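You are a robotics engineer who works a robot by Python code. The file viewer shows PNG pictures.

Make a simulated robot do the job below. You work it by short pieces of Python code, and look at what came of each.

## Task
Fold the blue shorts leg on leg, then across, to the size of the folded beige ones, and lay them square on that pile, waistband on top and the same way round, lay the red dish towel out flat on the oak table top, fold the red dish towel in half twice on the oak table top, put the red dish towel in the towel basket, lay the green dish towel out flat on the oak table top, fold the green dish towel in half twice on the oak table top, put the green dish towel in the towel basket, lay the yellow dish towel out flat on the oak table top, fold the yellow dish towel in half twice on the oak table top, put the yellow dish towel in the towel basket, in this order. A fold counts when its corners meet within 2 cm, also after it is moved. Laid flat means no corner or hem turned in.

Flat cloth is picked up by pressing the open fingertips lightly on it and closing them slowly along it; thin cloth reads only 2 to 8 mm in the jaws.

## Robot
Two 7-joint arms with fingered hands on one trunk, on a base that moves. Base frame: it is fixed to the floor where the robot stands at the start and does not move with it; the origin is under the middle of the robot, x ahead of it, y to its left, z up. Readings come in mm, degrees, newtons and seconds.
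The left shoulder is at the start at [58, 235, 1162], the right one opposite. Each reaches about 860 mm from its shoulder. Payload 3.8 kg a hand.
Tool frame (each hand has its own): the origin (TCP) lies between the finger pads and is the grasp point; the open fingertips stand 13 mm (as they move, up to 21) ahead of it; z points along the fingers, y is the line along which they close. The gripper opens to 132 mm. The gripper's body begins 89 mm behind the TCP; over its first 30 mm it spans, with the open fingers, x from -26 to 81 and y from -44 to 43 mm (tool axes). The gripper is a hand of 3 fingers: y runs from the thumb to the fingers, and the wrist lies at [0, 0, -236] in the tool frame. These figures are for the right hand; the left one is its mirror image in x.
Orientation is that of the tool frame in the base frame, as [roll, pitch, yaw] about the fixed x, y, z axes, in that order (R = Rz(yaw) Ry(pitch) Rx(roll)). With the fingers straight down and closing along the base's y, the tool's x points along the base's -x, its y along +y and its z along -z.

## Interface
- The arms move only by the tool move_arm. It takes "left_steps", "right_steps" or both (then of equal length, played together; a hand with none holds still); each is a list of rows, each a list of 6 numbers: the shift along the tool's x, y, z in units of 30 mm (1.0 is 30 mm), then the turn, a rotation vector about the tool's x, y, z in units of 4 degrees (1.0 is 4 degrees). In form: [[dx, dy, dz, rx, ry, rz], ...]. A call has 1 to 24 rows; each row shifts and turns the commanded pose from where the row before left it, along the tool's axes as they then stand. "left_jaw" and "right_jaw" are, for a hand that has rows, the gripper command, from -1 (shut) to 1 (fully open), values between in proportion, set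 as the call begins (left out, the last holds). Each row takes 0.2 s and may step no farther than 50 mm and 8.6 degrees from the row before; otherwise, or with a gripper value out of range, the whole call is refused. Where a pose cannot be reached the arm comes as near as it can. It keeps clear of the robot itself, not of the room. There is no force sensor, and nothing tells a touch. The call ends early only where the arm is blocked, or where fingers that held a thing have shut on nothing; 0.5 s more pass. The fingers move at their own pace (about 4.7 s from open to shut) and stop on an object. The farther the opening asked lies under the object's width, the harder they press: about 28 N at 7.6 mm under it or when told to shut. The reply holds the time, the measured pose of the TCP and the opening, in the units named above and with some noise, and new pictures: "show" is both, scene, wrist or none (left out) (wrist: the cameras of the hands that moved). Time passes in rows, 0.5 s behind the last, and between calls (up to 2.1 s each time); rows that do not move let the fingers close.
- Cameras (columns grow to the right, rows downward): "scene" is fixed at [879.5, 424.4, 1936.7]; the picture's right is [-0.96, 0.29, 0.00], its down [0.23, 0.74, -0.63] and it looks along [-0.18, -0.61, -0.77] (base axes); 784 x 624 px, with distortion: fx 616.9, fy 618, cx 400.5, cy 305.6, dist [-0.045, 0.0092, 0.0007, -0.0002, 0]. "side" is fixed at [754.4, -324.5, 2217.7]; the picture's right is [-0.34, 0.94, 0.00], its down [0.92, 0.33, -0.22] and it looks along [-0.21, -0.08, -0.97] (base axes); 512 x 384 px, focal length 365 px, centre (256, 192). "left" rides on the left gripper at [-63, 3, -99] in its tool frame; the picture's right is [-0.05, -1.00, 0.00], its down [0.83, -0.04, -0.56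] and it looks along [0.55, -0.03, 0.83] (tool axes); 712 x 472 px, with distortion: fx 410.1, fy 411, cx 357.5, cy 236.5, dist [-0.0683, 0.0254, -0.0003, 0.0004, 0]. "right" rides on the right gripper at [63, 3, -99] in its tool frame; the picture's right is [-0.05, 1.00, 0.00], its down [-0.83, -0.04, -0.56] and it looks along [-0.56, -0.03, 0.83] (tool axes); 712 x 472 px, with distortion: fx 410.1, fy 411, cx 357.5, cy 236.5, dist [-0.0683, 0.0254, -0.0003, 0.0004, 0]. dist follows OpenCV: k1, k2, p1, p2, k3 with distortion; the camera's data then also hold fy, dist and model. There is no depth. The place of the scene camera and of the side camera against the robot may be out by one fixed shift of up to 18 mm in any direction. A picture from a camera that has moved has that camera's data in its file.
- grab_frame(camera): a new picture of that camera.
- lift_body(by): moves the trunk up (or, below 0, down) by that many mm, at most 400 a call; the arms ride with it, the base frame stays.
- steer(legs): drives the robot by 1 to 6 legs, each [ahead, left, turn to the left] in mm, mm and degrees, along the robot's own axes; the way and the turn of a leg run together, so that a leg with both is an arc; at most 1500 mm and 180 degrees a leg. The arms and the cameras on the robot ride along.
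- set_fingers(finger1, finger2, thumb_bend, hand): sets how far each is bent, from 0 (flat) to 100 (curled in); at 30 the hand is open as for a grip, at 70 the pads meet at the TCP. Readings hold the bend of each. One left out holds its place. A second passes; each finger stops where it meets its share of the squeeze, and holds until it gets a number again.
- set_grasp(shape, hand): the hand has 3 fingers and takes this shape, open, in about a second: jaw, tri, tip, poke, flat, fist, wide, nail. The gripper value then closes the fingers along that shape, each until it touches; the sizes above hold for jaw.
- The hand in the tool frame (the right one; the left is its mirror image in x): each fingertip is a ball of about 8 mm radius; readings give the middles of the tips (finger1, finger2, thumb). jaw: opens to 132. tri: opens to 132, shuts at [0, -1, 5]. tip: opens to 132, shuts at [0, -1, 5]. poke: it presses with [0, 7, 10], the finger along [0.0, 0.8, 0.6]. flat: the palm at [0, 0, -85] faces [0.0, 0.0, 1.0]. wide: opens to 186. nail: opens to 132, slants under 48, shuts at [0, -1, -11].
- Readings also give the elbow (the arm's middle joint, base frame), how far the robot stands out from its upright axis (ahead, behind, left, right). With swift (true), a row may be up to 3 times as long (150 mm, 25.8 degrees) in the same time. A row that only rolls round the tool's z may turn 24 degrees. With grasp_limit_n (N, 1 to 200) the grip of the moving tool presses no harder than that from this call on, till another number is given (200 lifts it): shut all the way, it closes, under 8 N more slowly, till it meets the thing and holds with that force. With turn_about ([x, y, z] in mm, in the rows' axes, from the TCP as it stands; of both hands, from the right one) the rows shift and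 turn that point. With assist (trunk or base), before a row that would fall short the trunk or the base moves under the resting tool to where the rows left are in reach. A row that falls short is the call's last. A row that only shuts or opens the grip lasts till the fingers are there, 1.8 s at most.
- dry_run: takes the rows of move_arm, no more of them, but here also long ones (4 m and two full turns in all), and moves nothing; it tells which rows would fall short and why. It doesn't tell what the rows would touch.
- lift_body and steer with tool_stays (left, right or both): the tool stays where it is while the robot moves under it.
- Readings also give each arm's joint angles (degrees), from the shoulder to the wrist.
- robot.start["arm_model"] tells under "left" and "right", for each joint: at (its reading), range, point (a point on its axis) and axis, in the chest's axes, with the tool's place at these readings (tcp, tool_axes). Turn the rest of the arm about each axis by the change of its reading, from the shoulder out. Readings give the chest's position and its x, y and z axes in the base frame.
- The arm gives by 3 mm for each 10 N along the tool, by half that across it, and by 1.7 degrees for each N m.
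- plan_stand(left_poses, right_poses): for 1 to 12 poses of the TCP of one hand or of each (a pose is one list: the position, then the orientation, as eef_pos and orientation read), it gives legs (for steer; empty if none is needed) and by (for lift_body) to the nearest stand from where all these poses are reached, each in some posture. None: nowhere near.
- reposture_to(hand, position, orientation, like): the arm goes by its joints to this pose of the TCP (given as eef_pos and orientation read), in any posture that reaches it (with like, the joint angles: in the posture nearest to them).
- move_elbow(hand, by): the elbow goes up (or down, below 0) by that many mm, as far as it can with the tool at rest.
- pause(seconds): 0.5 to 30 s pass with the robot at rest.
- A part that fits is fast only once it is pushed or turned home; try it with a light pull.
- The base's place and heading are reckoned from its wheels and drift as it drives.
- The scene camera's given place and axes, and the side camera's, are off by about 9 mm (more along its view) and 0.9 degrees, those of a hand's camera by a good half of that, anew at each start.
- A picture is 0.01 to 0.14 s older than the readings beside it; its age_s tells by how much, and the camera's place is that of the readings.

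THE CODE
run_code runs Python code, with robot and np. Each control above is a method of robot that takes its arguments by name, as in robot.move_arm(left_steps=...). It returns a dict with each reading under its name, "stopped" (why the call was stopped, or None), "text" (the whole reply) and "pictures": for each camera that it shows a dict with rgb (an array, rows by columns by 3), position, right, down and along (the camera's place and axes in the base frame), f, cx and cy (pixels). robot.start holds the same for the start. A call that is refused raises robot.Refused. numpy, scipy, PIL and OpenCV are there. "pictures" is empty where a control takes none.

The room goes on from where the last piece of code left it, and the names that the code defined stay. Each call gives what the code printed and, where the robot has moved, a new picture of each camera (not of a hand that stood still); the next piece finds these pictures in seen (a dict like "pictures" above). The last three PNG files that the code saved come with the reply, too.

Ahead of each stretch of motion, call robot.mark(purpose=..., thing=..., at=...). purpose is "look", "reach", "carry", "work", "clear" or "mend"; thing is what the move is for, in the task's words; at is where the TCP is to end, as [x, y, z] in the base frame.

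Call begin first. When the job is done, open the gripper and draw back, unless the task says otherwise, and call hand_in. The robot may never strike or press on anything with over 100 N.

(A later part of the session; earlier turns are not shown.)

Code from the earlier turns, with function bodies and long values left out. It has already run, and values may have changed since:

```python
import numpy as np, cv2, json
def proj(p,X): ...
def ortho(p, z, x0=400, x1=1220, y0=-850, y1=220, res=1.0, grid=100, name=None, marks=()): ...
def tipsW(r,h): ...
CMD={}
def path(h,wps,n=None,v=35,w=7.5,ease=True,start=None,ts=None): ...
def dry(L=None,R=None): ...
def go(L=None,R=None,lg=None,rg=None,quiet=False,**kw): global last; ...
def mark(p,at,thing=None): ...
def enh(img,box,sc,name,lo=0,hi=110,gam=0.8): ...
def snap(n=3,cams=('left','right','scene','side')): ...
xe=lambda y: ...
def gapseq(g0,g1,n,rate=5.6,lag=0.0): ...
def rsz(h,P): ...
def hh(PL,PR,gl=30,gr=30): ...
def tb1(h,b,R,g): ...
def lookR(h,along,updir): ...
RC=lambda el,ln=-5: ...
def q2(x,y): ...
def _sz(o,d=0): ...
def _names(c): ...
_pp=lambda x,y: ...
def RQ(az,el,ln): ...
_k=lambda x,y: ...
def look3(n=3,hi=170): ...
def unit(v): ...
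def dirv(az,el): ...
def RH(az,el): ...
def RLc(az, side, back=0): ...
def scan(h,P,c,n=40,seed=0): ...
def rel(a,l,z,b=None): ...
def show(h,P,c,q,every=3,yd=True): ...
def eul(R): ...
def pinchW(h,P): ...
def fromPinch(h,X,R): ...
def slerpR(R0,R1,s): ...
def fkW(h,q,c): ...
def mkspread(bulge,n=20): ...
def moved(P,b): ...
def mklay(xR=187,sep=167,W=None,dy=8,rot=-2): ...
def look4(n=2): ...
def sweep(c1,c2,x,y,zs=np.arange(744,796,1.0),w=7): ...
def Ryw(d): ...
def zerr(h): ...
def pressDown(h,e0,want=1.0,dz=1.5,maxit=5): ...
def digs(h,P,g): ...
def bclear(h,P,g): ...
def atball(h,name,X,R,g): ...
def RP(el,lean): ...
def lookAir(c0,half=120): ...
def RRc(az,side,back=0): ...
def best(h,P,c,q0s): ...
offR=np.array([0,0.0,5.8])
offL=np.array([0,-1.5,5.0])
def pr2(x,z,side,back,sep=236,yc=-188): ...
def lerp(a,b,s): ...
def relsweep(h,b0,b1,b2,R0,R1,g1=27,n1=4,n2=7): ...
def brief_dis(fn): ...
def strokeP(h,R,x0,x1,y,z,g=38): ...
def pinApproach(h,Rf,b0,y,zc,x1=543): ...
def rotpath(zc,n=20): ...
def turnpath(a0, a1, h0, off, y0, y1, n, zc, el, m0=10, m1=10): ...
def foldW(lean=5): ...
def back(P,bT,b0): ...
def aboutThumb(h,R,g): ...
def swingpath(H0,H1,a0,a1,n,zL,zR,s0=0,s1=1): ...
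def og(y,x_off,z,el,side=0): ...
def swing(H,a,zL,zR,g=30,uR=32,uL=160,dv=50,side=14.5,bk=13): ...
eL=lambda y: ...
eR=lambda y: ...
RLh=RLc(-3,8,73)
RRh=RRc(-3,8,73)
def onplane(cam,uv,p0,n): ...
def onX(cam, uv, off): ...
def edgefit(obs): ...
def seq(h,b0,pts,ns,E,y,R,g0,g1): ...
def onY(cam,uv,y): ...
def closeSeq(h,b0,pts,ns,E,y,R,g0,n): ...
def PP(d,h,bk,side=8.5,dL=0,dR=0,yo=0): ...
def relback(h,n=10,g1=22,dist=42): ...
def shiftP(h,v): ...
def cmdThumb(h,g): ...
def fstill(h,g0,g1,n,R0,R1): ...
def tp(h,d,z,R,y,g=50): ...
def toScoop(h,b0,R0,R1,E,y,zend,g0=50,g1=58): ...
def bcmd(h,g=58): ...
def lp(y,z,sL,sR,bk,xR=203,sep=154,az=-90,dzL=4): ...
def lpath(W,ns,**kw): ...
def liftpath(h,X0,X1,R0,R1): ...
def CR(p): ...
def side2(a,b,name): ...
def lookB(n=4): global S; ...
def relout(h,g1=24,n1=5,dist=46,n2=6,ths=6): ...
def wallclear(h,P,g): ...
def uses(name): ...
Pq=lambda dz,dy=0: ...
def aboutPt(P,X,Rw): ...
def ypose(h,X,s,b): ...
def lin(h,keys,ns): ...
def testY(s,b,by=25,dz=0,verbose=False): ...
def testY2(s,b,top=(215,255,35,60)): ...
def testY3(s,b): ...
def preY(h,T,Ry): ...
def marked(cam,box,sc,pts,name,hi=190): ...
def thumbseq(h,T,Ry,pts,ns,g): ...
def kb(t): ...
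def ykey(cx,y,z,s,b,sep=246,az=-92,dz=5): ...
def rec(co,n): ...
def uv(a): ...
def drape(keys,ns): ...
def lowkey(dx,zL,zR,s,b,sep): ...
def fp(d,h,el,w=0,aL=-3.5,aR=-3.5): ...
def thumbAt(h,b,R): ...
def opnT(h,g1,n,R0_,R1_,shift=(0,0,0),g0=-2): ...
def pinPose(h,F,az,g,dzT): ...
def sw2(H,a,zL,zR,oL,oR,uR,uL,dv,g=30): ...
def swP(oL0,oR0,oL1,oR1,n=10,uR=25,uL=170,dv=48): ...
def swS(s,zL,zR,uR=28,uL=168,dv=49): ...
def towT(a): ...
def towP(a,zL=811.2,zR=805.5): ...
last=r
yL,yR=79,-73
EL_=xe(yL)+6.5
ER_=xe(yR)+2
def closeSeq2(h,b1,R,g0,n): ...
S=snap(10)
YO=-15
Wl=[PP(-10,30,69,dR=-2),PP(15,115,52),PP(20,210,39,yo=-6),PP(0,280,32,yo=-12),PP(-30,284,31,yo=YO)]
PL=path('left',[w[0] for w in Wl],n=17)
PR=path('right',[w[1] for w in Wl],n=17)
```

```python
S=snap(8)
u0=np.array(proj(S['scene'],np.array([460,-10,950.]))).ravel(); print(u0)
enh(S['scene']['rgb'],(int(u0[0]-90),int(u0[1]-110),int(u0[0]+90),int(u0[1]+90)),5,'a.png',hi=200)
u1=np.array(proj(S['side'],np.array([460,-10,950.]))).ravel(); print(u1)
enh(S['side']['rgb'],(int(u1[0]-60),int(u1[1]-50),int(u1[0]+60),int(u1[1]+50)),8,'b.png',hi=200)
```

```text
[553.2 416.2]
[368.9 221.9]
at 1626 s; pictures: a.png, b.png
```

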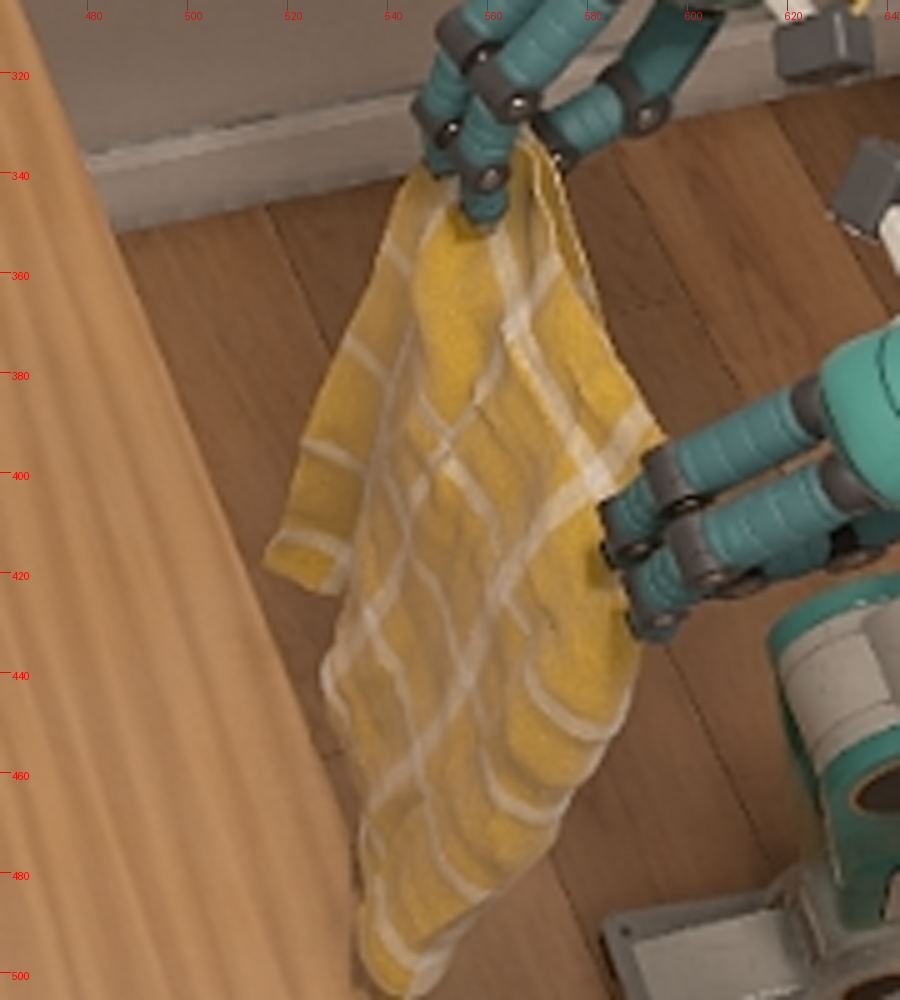

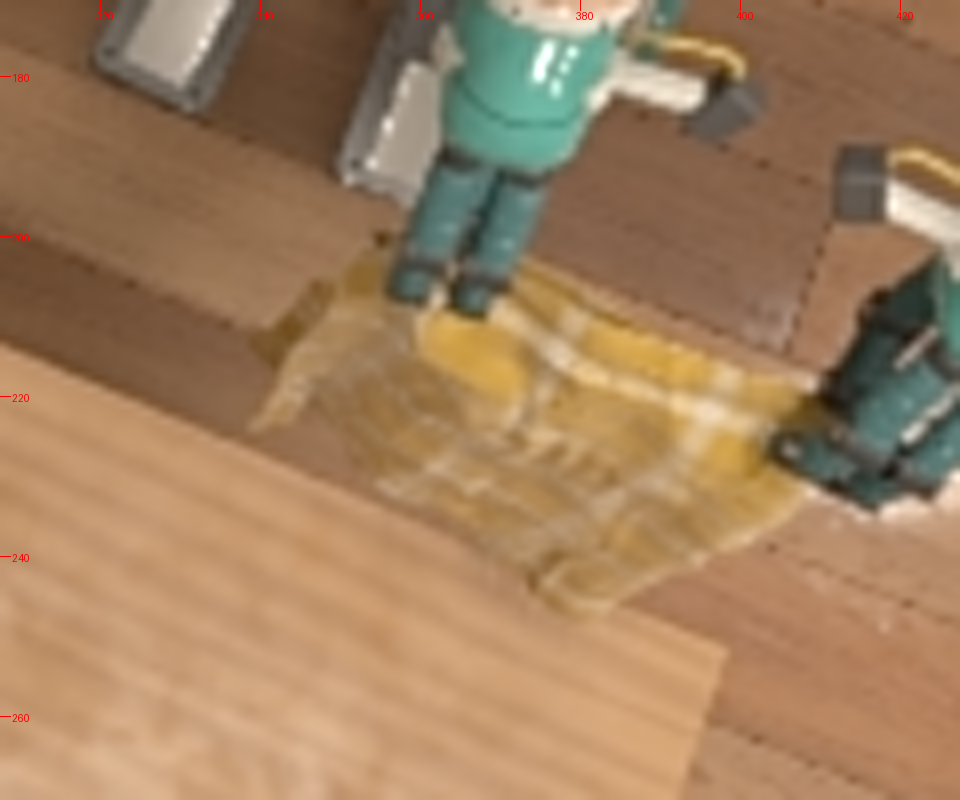

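```python
W2=[PP(-50,268,30,yo=YO),PP(-52,185,30,yo=YO),PP(-8,172,30,yo=YO),PP(50,172,29,yo=YO),PP(110,162,28,yo=YO),PP(155,140,26,yo=YO),PP(180,120,25,yo=YO)]
PL=path('left',[w[0] for w in W2],n=23); PR=path('right',[w[1] for w in W2],n=23)
print(rsz('left',PL),min(hh(PL,PR,0,0)))
if dry(PL,PR):
    go(PL,PR)
```

```text
([9, 16, 15, 19, 20, 17, 12, 9, 19, 20, 16, 16, 16, 16, 16, 16, 16, 16, 16, 16, 16, 16, 8], [0.3, 0.6, 0.0, 0.0, 0.0, 0.0, 0.0, 0.0, 0.0, 0.0, 0.3, 0.3, 0.3, 0.3, 0.3, 0.3, 0.3, 0.5, 0.6, 0.6, 0.6, 0.5, 0.3]) 19
every row is in reach
t 1631.4 stopped None base [-7.5, 2.7, -5.0] chest [6.4, 1.8, 1146.9] trunk [-443.0, 39.0]
  left [674.0, 57.4, 928.0] [154.9, 7.6, 83.5] gap 0.0 q [ 91.  45. -61.  76.  68. -72.  51.] el [ 382.  322. 1120.]
  right [659.3, -100.4, 921.3] [155.0, -7.8, 90.7] gap 0.0 q [ 98.  38. -72.  70.  73. -67.  52.] el [ 339. -332. 1141.]
  err left [ 0.5  0.  -0.5] [0.1 0.1 0.1] gap 0.0 tipz [927.4 924.1 922.6]
  err right [ 0.2  0.7 -0.7] [0.1 0.2 0.1] gap 0.0 tipz [918.8 915.4 914.7]
at 1631 s; pictures: scene, right, left, side
```

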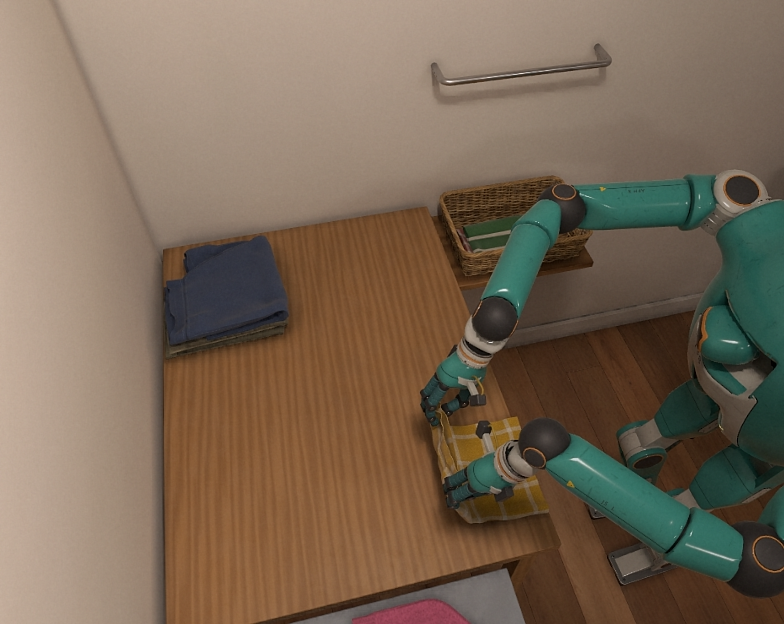

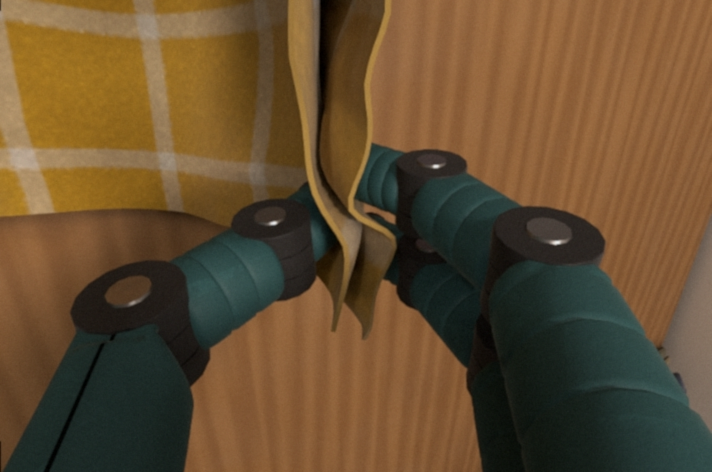

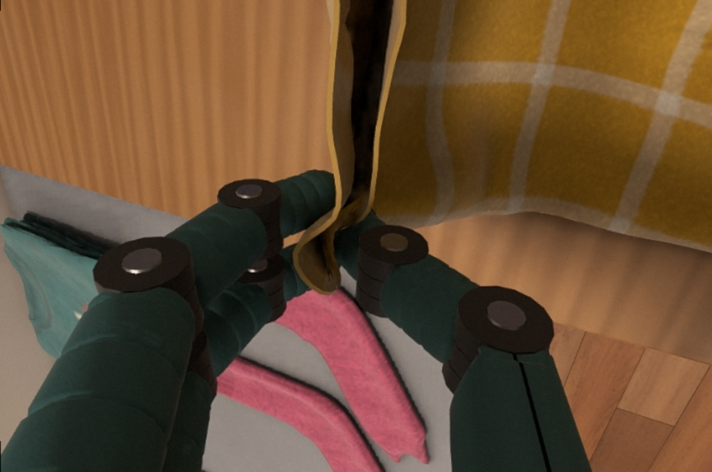

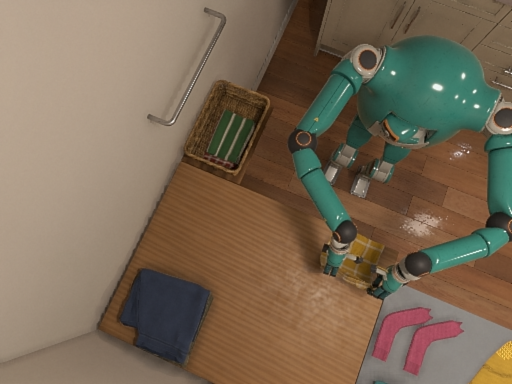

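```python
S=snap(8)
_=ortho(S['side'],803,x0=420,x1=720,y0=-170,y1=150,res=0.3,grid=20,name='a.png')
_=ortho(S['scene'],803,x0=420,x1=720,y0=-170,y1=150,res=0.3,grid=20,name='b.png')
```

```text
at 1631 s; pictures: a.png, b.png
```

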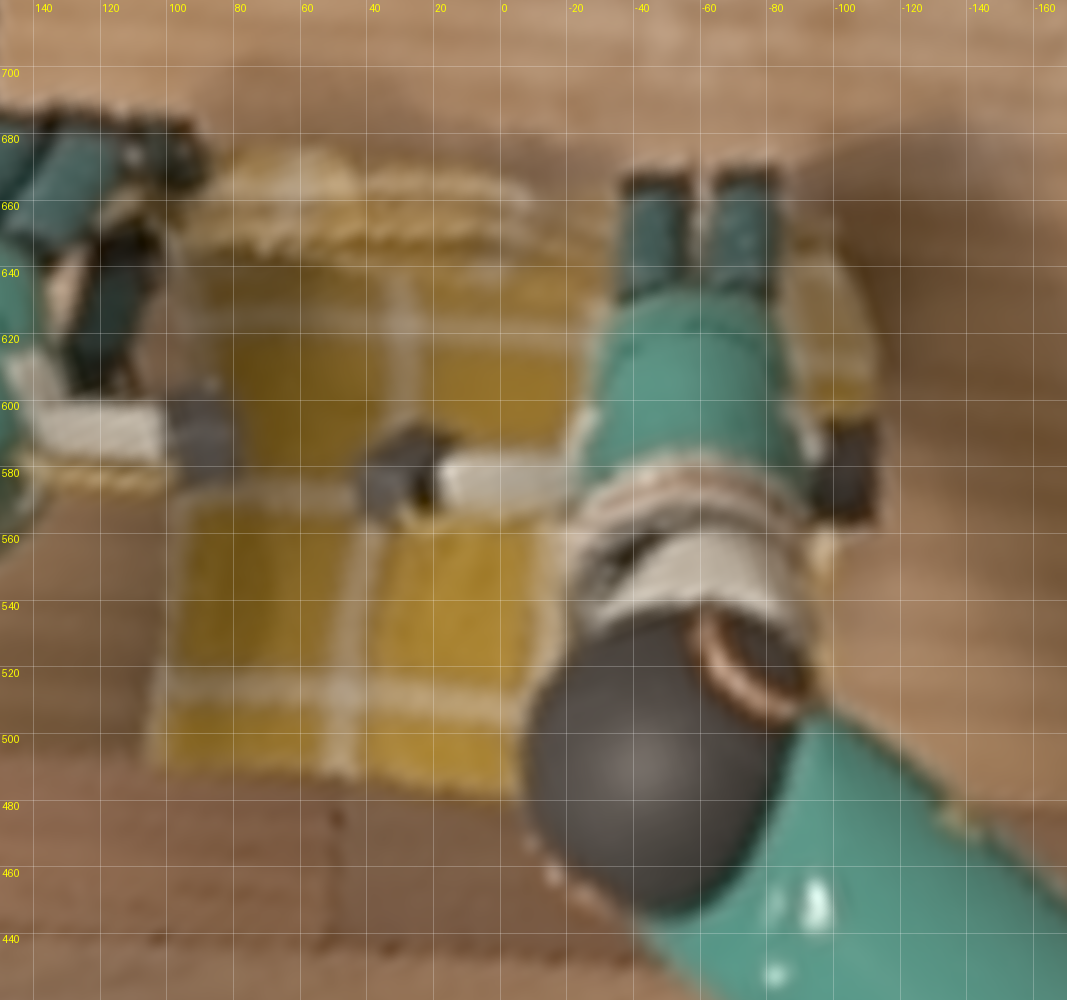

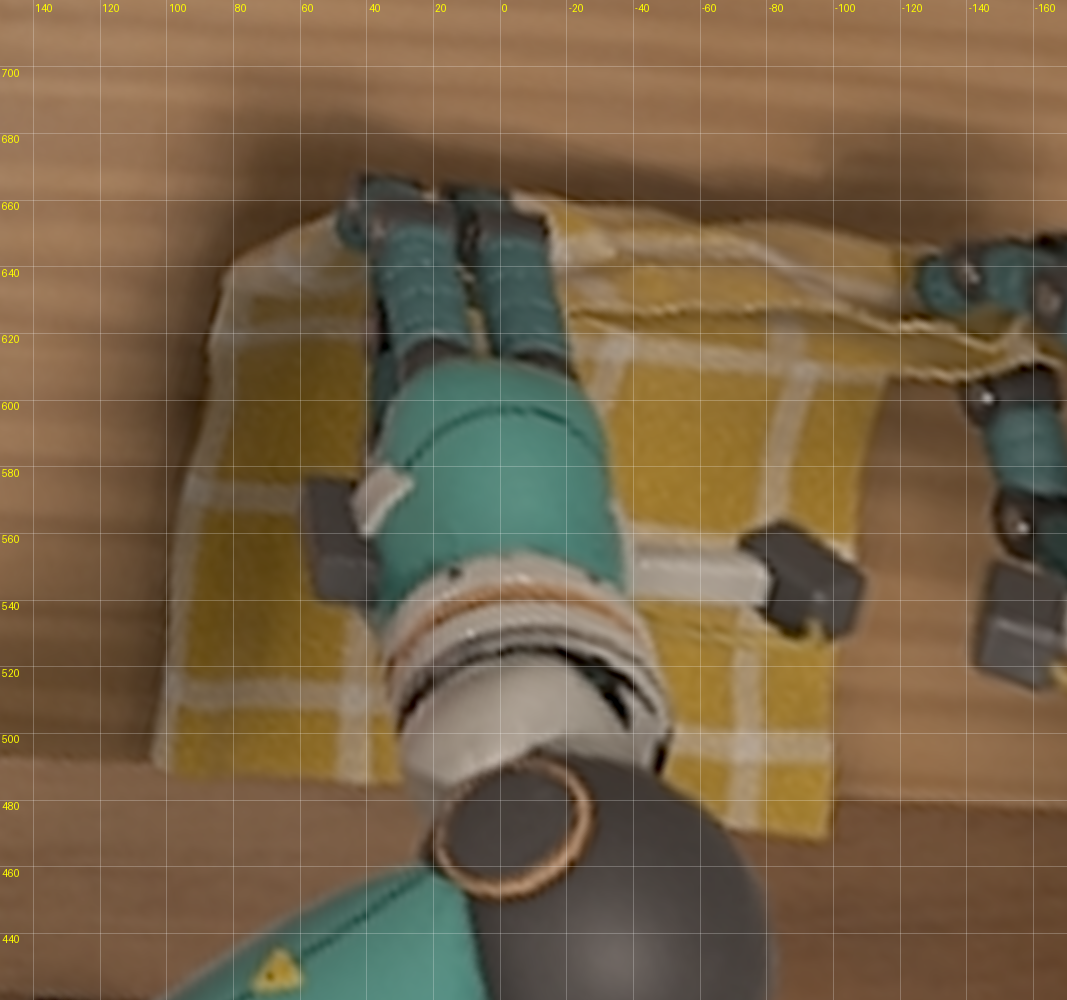

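```python
W3=[PP(163,100,28,yo=-14),PP(135,80,33,yo=-12,dR=-2),PP(93,60,42,yo=-9,dR=-4),PP(58,42,50,yo=-7,dR=-6)]
PL=path('left',[w[0] for w in W3],n=10); PR=path('right',[w[1] for w in W3],n=10)
go(PL,PR)
```

```text
t 1634.0 stopped None base [-7.5, 2.7, -5.0] chest [6.2, 1.7, 1147.4] trunk [-443.0, 39.0]
  left [549.9, 71.7, 847.4] [129.9, 5.6, 80.4] gap 0.0 q [ 67.  54. -68. 120.  15. -72.  88.] el [ 319.  408. 1036.]
  right [530.1, -86.1, 839.3] [129.6, -5.5, 93.6] gap 0.0 q [ 80.  45. -82. 115.  15. -72.  97.] el [ 294. -398. 1058.]
  err left [-0.1 -0.2 -0.8] [-0.1  0.2 -0.1] gap 0.0 tipz [849.6 846.7 841.8]
  err right [ 0.4  0.2 -0.1] [ 0.1 -0.1  0.1] gap 0.0 tipz [838.8 837.1 831.6]
at 1634 s; pictures: scene, right, left, side
```

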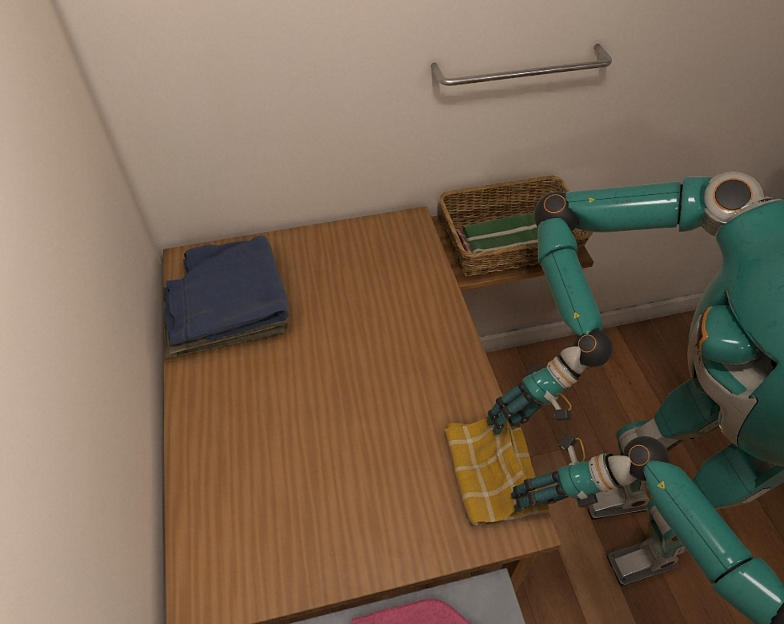

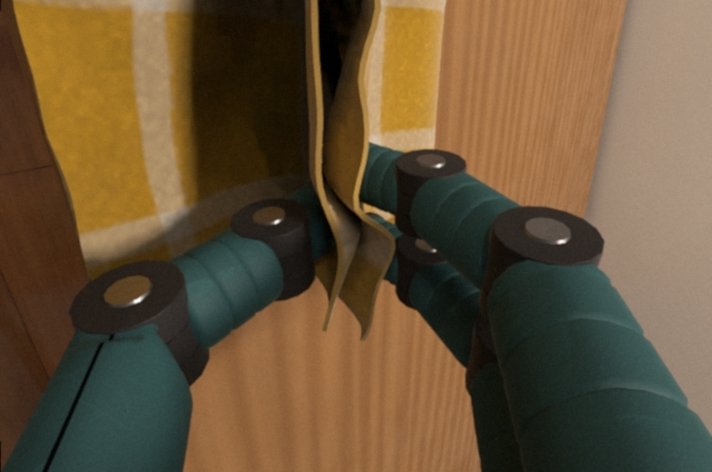

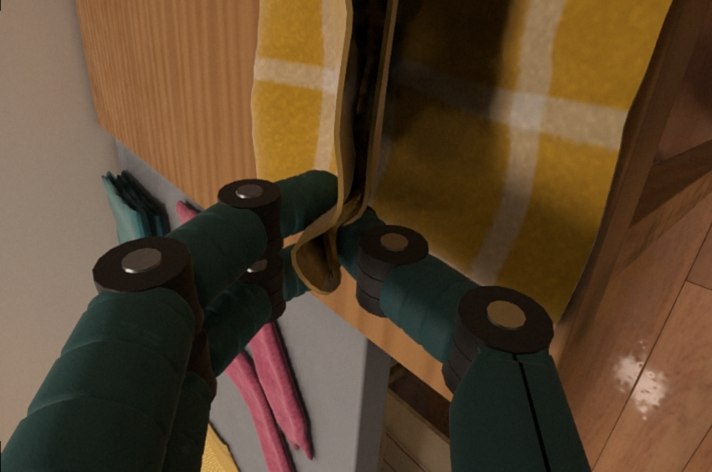

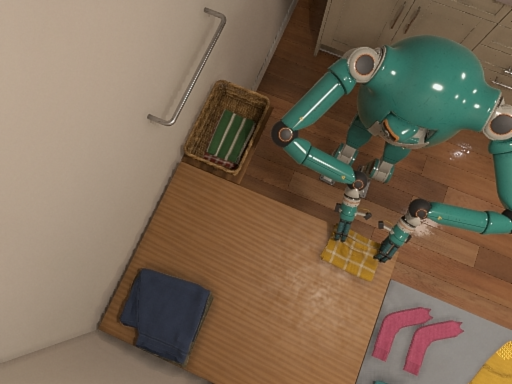

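```python
S=snap(8); S5y=S
_=ortho(S['left'],805,x0=460,x1=680,y0=-20,y1=140,res=0.2,grid=20,name='a.png',marks=[pinchW('left',CMD['left'])])
_=ortho(S['right'],797,x0=440,x1=660,y0=-160,y1=0,res=0.2,grid=20,name='b.png',marks=[pinchW('right',CMD['right'])])
_=ortho(S['side'],805,x0=420,x1=720,y0=-170,y1=150,res=0.3,grid=20,name='c.png')
print(pinchW('left',CMD['left']),pinchW('right',CMD['right']))
```

```text
[552.8  71.  843.9] [534.1 -85.7 835.8]
at 1634 s; pictures: a.png, b.png, c.png
```

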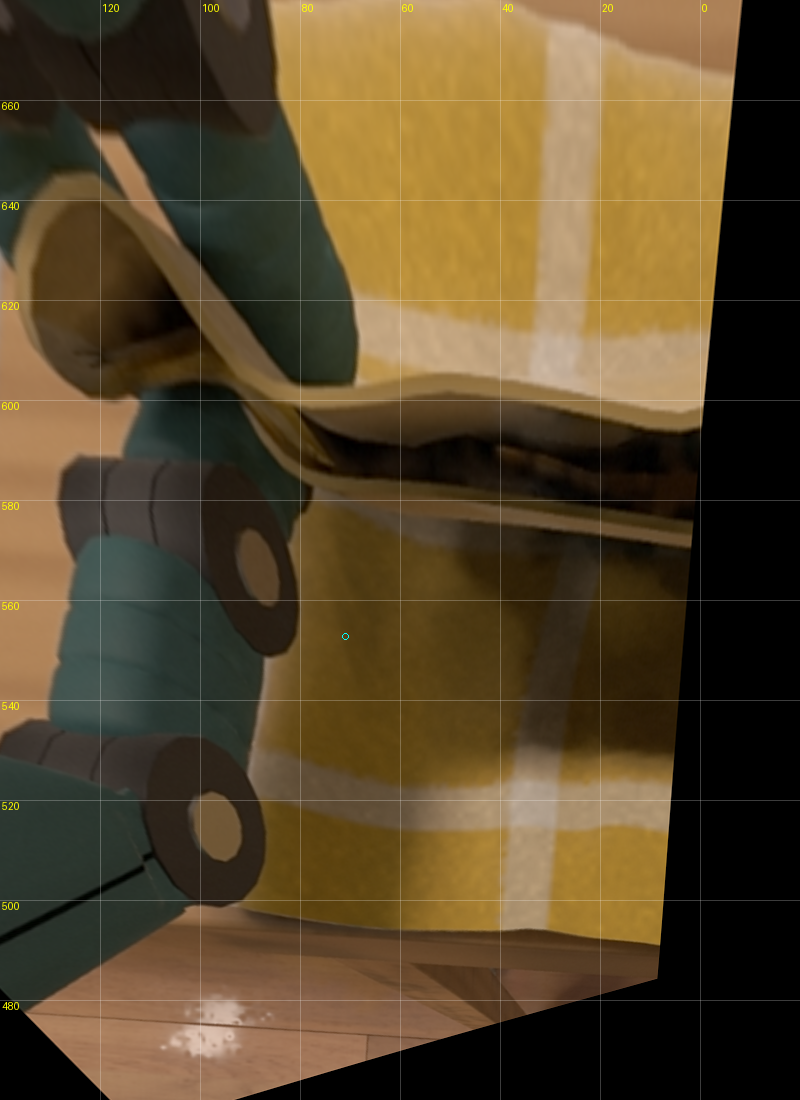

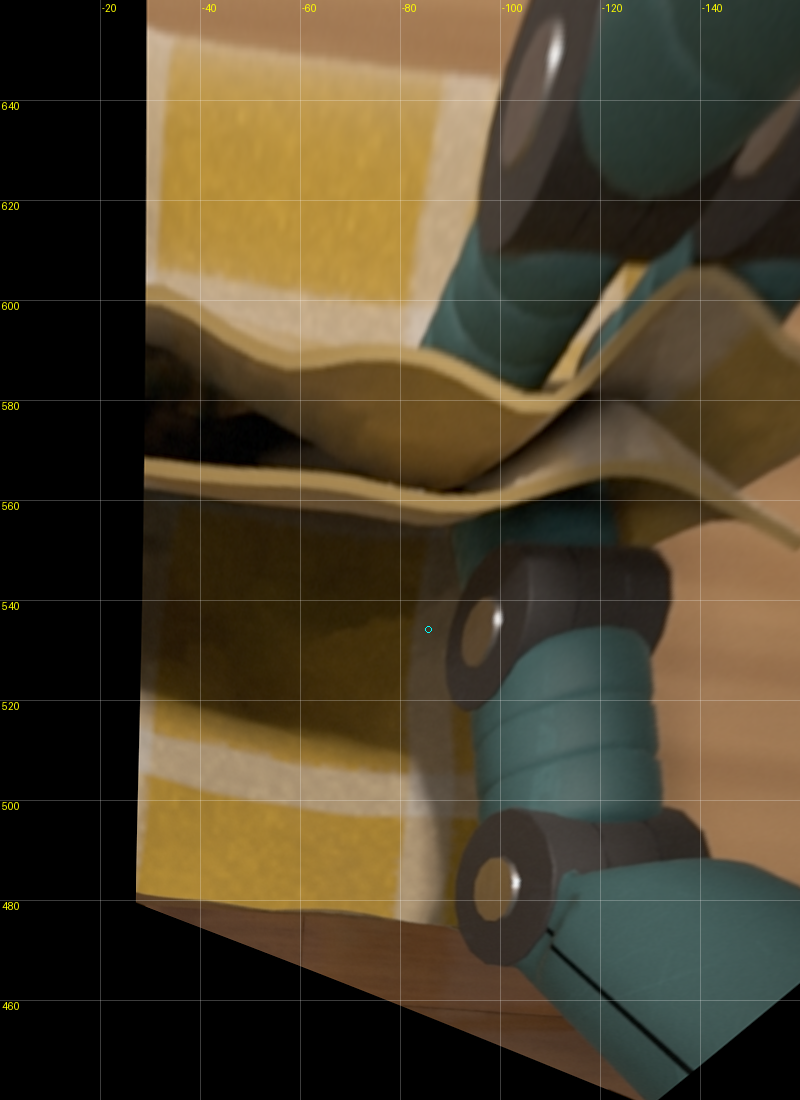

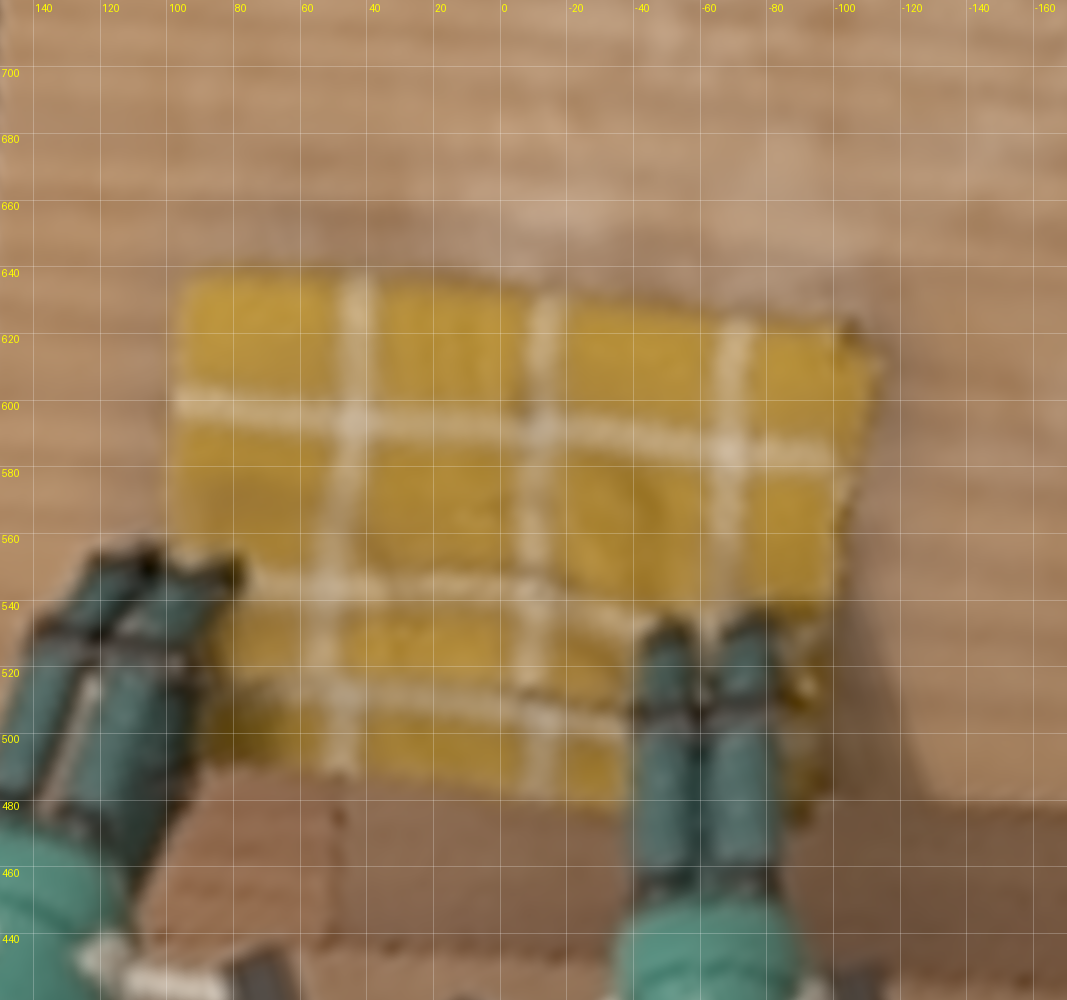

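```python
W4=[PP(40,29,55,yo=-6.7,dR=-7),PP(25,19,58,yo=-6.5,dR=-7.5)]
PL=path('left',[w[0] for w in W4],n=6); PR=path('right',[w[1] for w in W4],n=6)
go(PL,PR,quiet=True)
print(tipsW(last,'left').round(1),tipsW(last,'right').round(1))
```

```text
err left [ 0.  -0.1 -0.6] [ 0.1 -0.   0. ] gap 0.0 tipz [826.9 824.5 818.2]
  err right [ 0.7  0.6 -0.1] [ 0.1 -0.   0.1] gap 0.0 tipz [814.8 813.8 807. ]
[[522.8  60.8 826.9]
 [526.8  84.6 824.5]
 [518.   73.7 818.2]] [[500.8 -71.4 814.8]
 [504.4 -94.6 813.8]
 [495.8 -82.6 807. ]]
at 1636 s; pictures: scene, right, left, side
```

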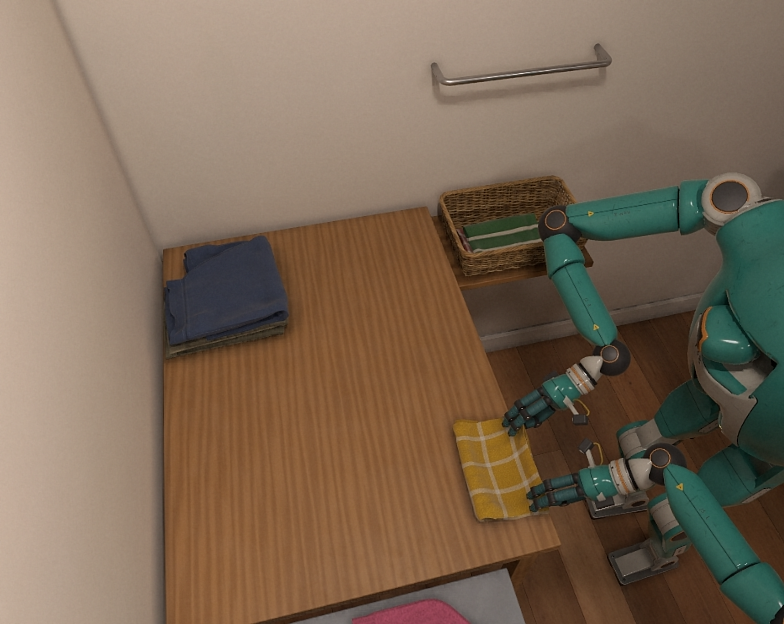

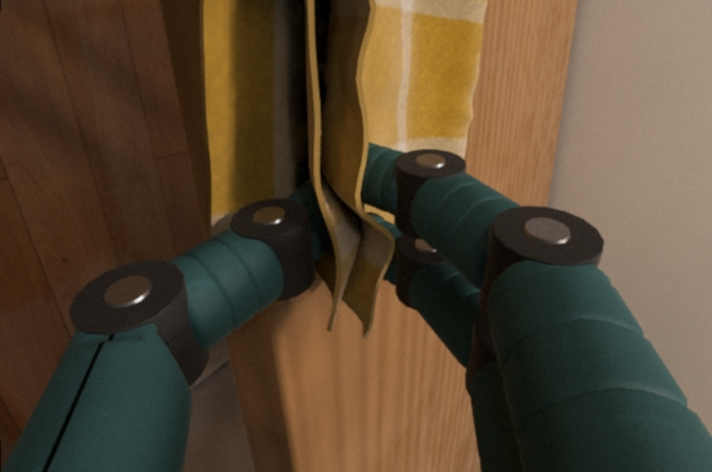

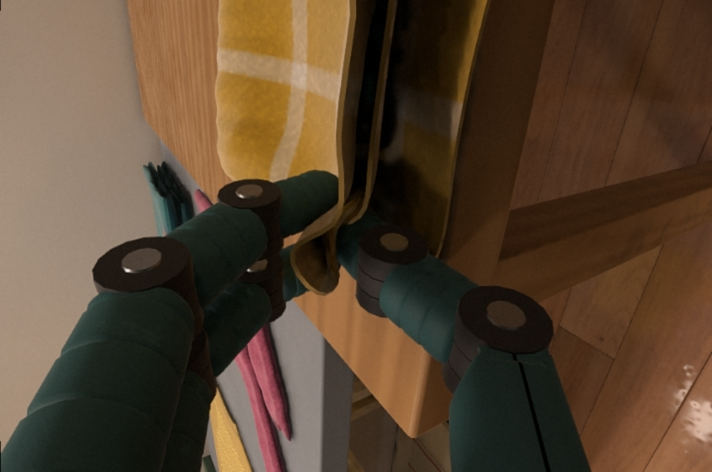

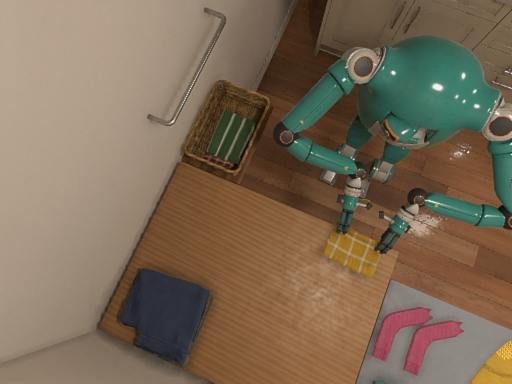

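```python
S=snap(8); S6y=S
_=ortho(S['left'],805,x0=460,x1=620,y0=-20,y1=140,res=0.2,grid=20,name='a.png',marks=[pinchW('left',CMD['left'])])
_=ortho(S['right'],797,x0=440,x1=600,y0=-160,y1=0,res=0.2,grid=20,name='b.png',marks=[pinchW('right',CMD['right'])])
_=ortho(S['side'],810,x0=440,x1=680,y0=-150,y1=130,res=0.25,grid=20,name='c.png')
print(pinchW('left',CMD['left']),pinchW('right',CMD['right']))
```

```text
[519.8  73.2 820.4] [499.7 -83.4 811.8]
at 1636 s; pictures: a.png, b.png, c.png
```

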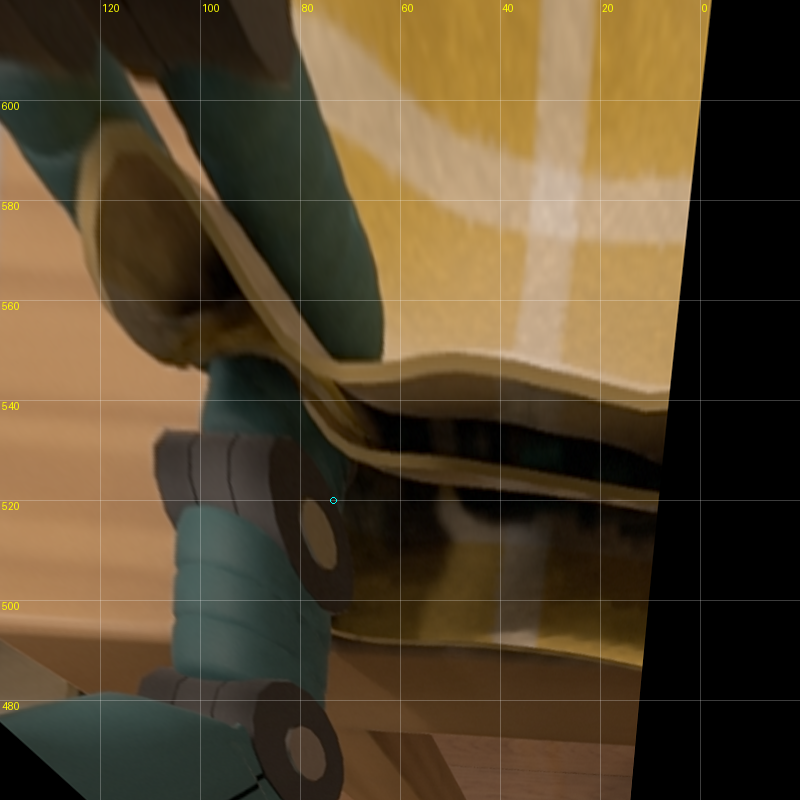

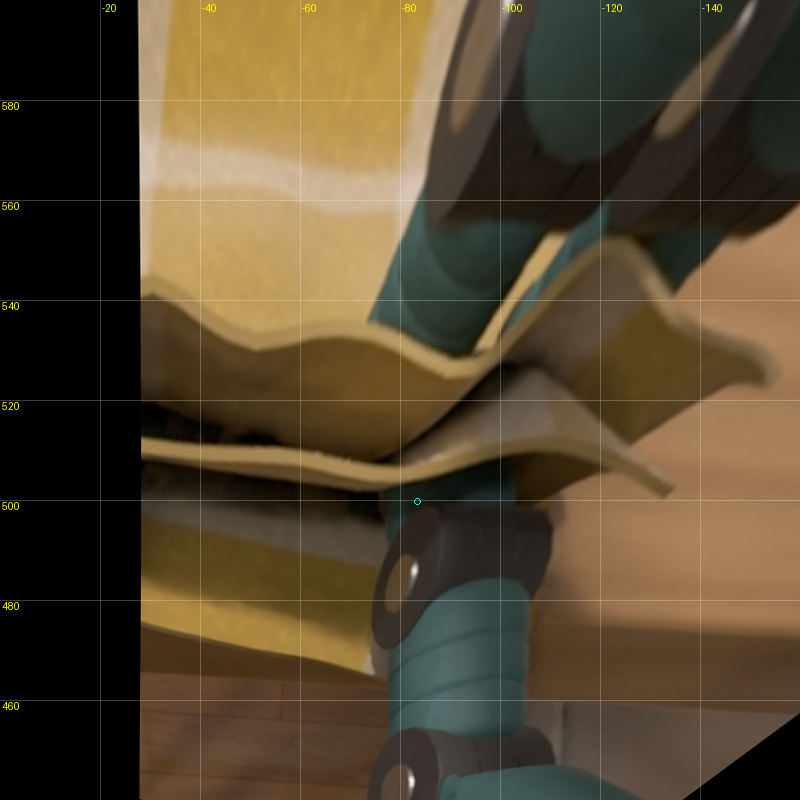

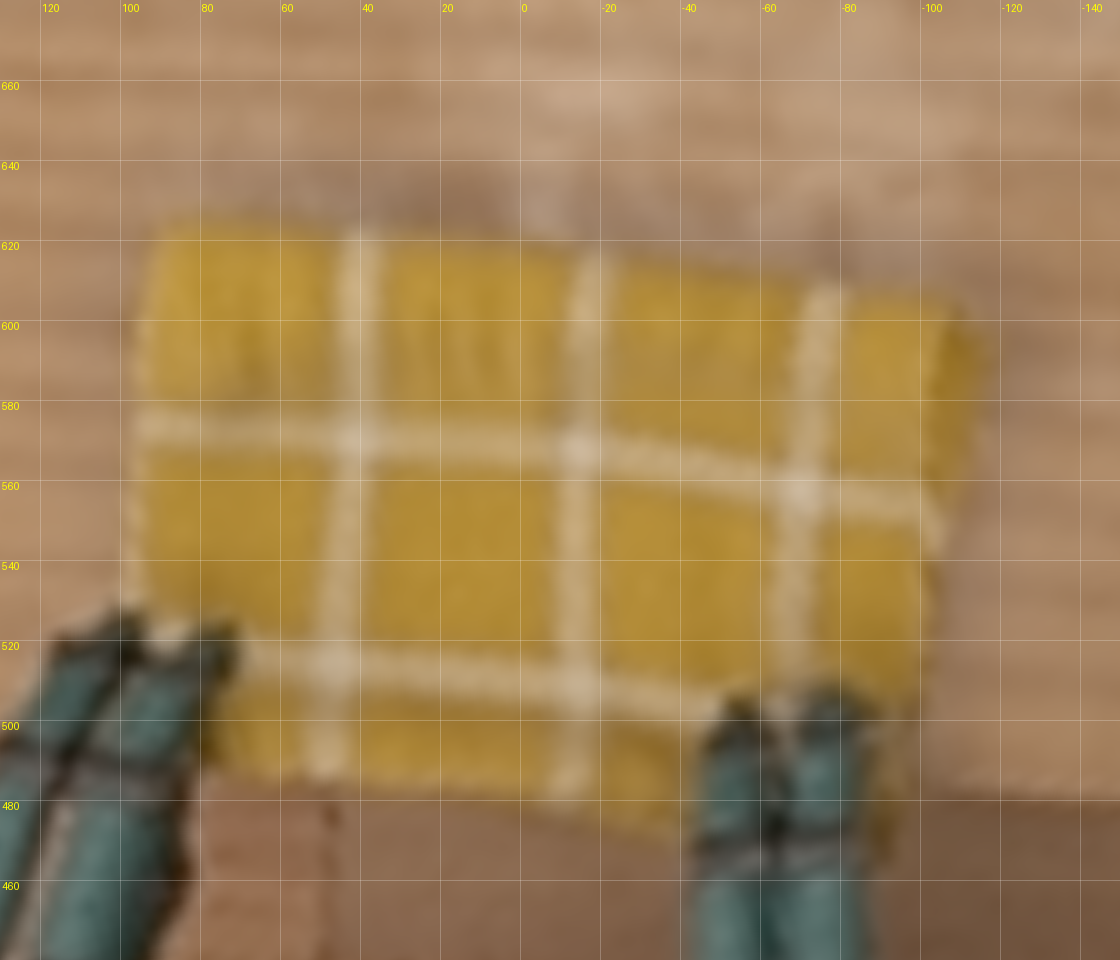

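```python
W5=[PP(27,38,55,yo=-6.5,dR=-8),PP(21,57,52,yo=-6.5,dR=-10)]; W6=[PP(17,38,56,yo=-6.3,dR=-10.5),PP(17,19,60,yo=-6.3,dR=-10.5)]
PL=path('left',[w[0] for w in W5],n=5); PL+=path('left',[w[0] for w in W6],n=5,start=PL[-1])
PR=path('right',[w[1] for w in W5],n=5); PR+=path('right',[w[1] for w in W6],n=5,start=PR[-1])
go(PL,PR,quiet=True)
print(tipsW(last,'left').round(1),tipsW(last,'right').round(1))
```

```text
err left [ 0.3 -0.7 -0.9] [ 0.1  0.  -0. ] gap 0.0 tipz [826.6 824.3 817.8]
  err right [0.2 0.  0.3] [ 0.2 -0.1  0. ] gap 0.0 tipz [815.  814.2 807. ]
[[514.9  60.8 826.6]
 [519.   84.6 824.3]
 [510.4  73.7 817.8]] [[489.2 -71.2 815. ]
 [492.8 -94.4 814.2]
 [484.5 -82.4 807. ]]
at 1638 s; pictures: scene, right, left, side
```

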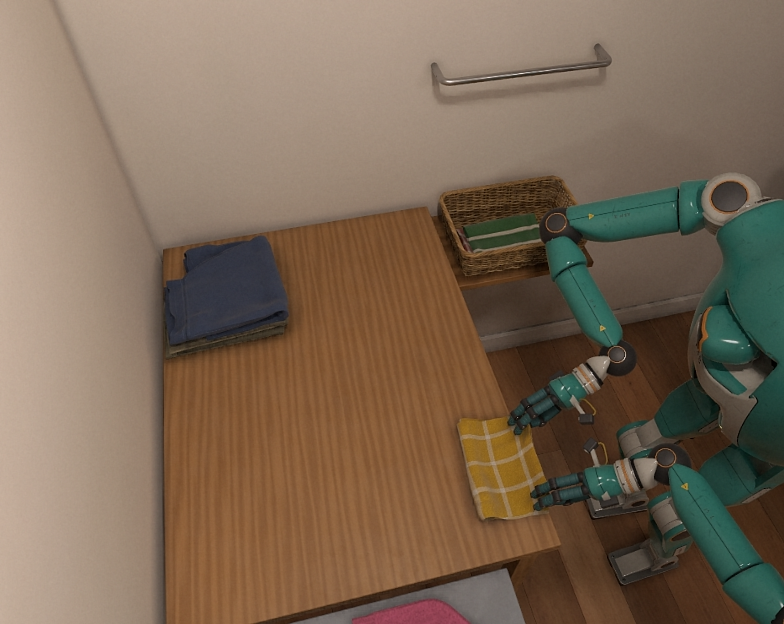

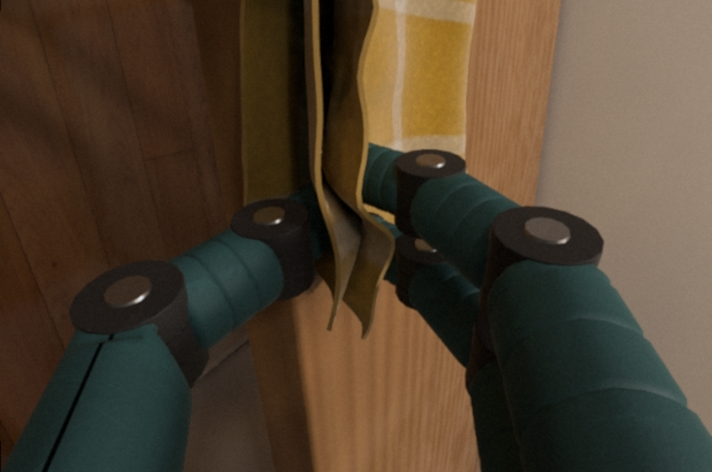

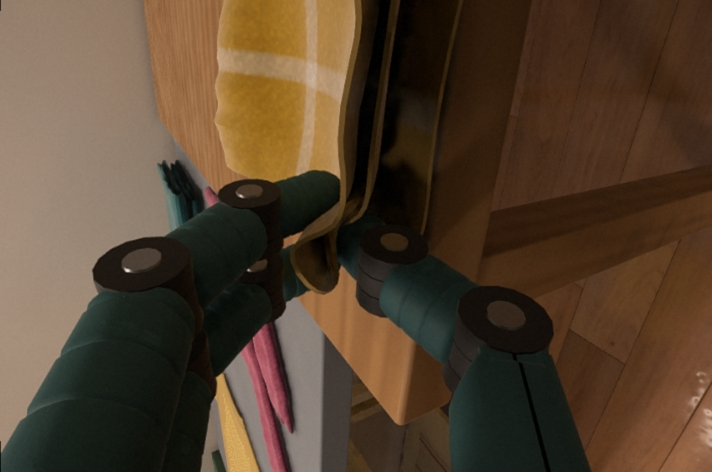

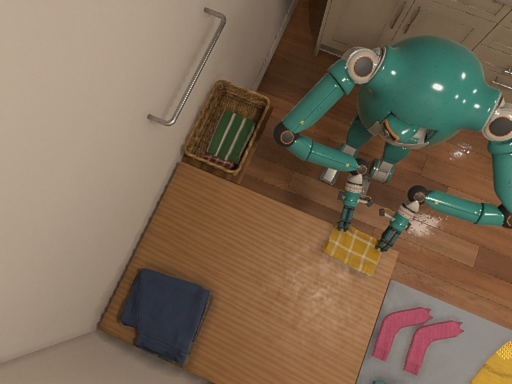

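```python
S=snap(8); S7y=S
_=ortho(S['left'],805,x0=460,x1=620,y0=-20,y1=140,res=0.2,grid=20,name='a.png',marks=[pinchW('left',CMD['left'])])
_=ortho(S['right'],797,x0=440,x1=600,y0=-160,y1=0,res=0.2,grid=20,name='b.png',marks=[pinchW('right',CMD['right'])])
_=ortho(S['side'],810,x0=440,x1=680,y0=-150,y1=130,res=0.25,grid=20,name='c.png')
print(pinchW('left',CMD['left']),pinchW('right',CMD['right']))
```

```text
[511.9  73.8 820.3] [488.7 -82.6 811.6]
at 1638 s; pictures: a.png, b.png, c.png
```

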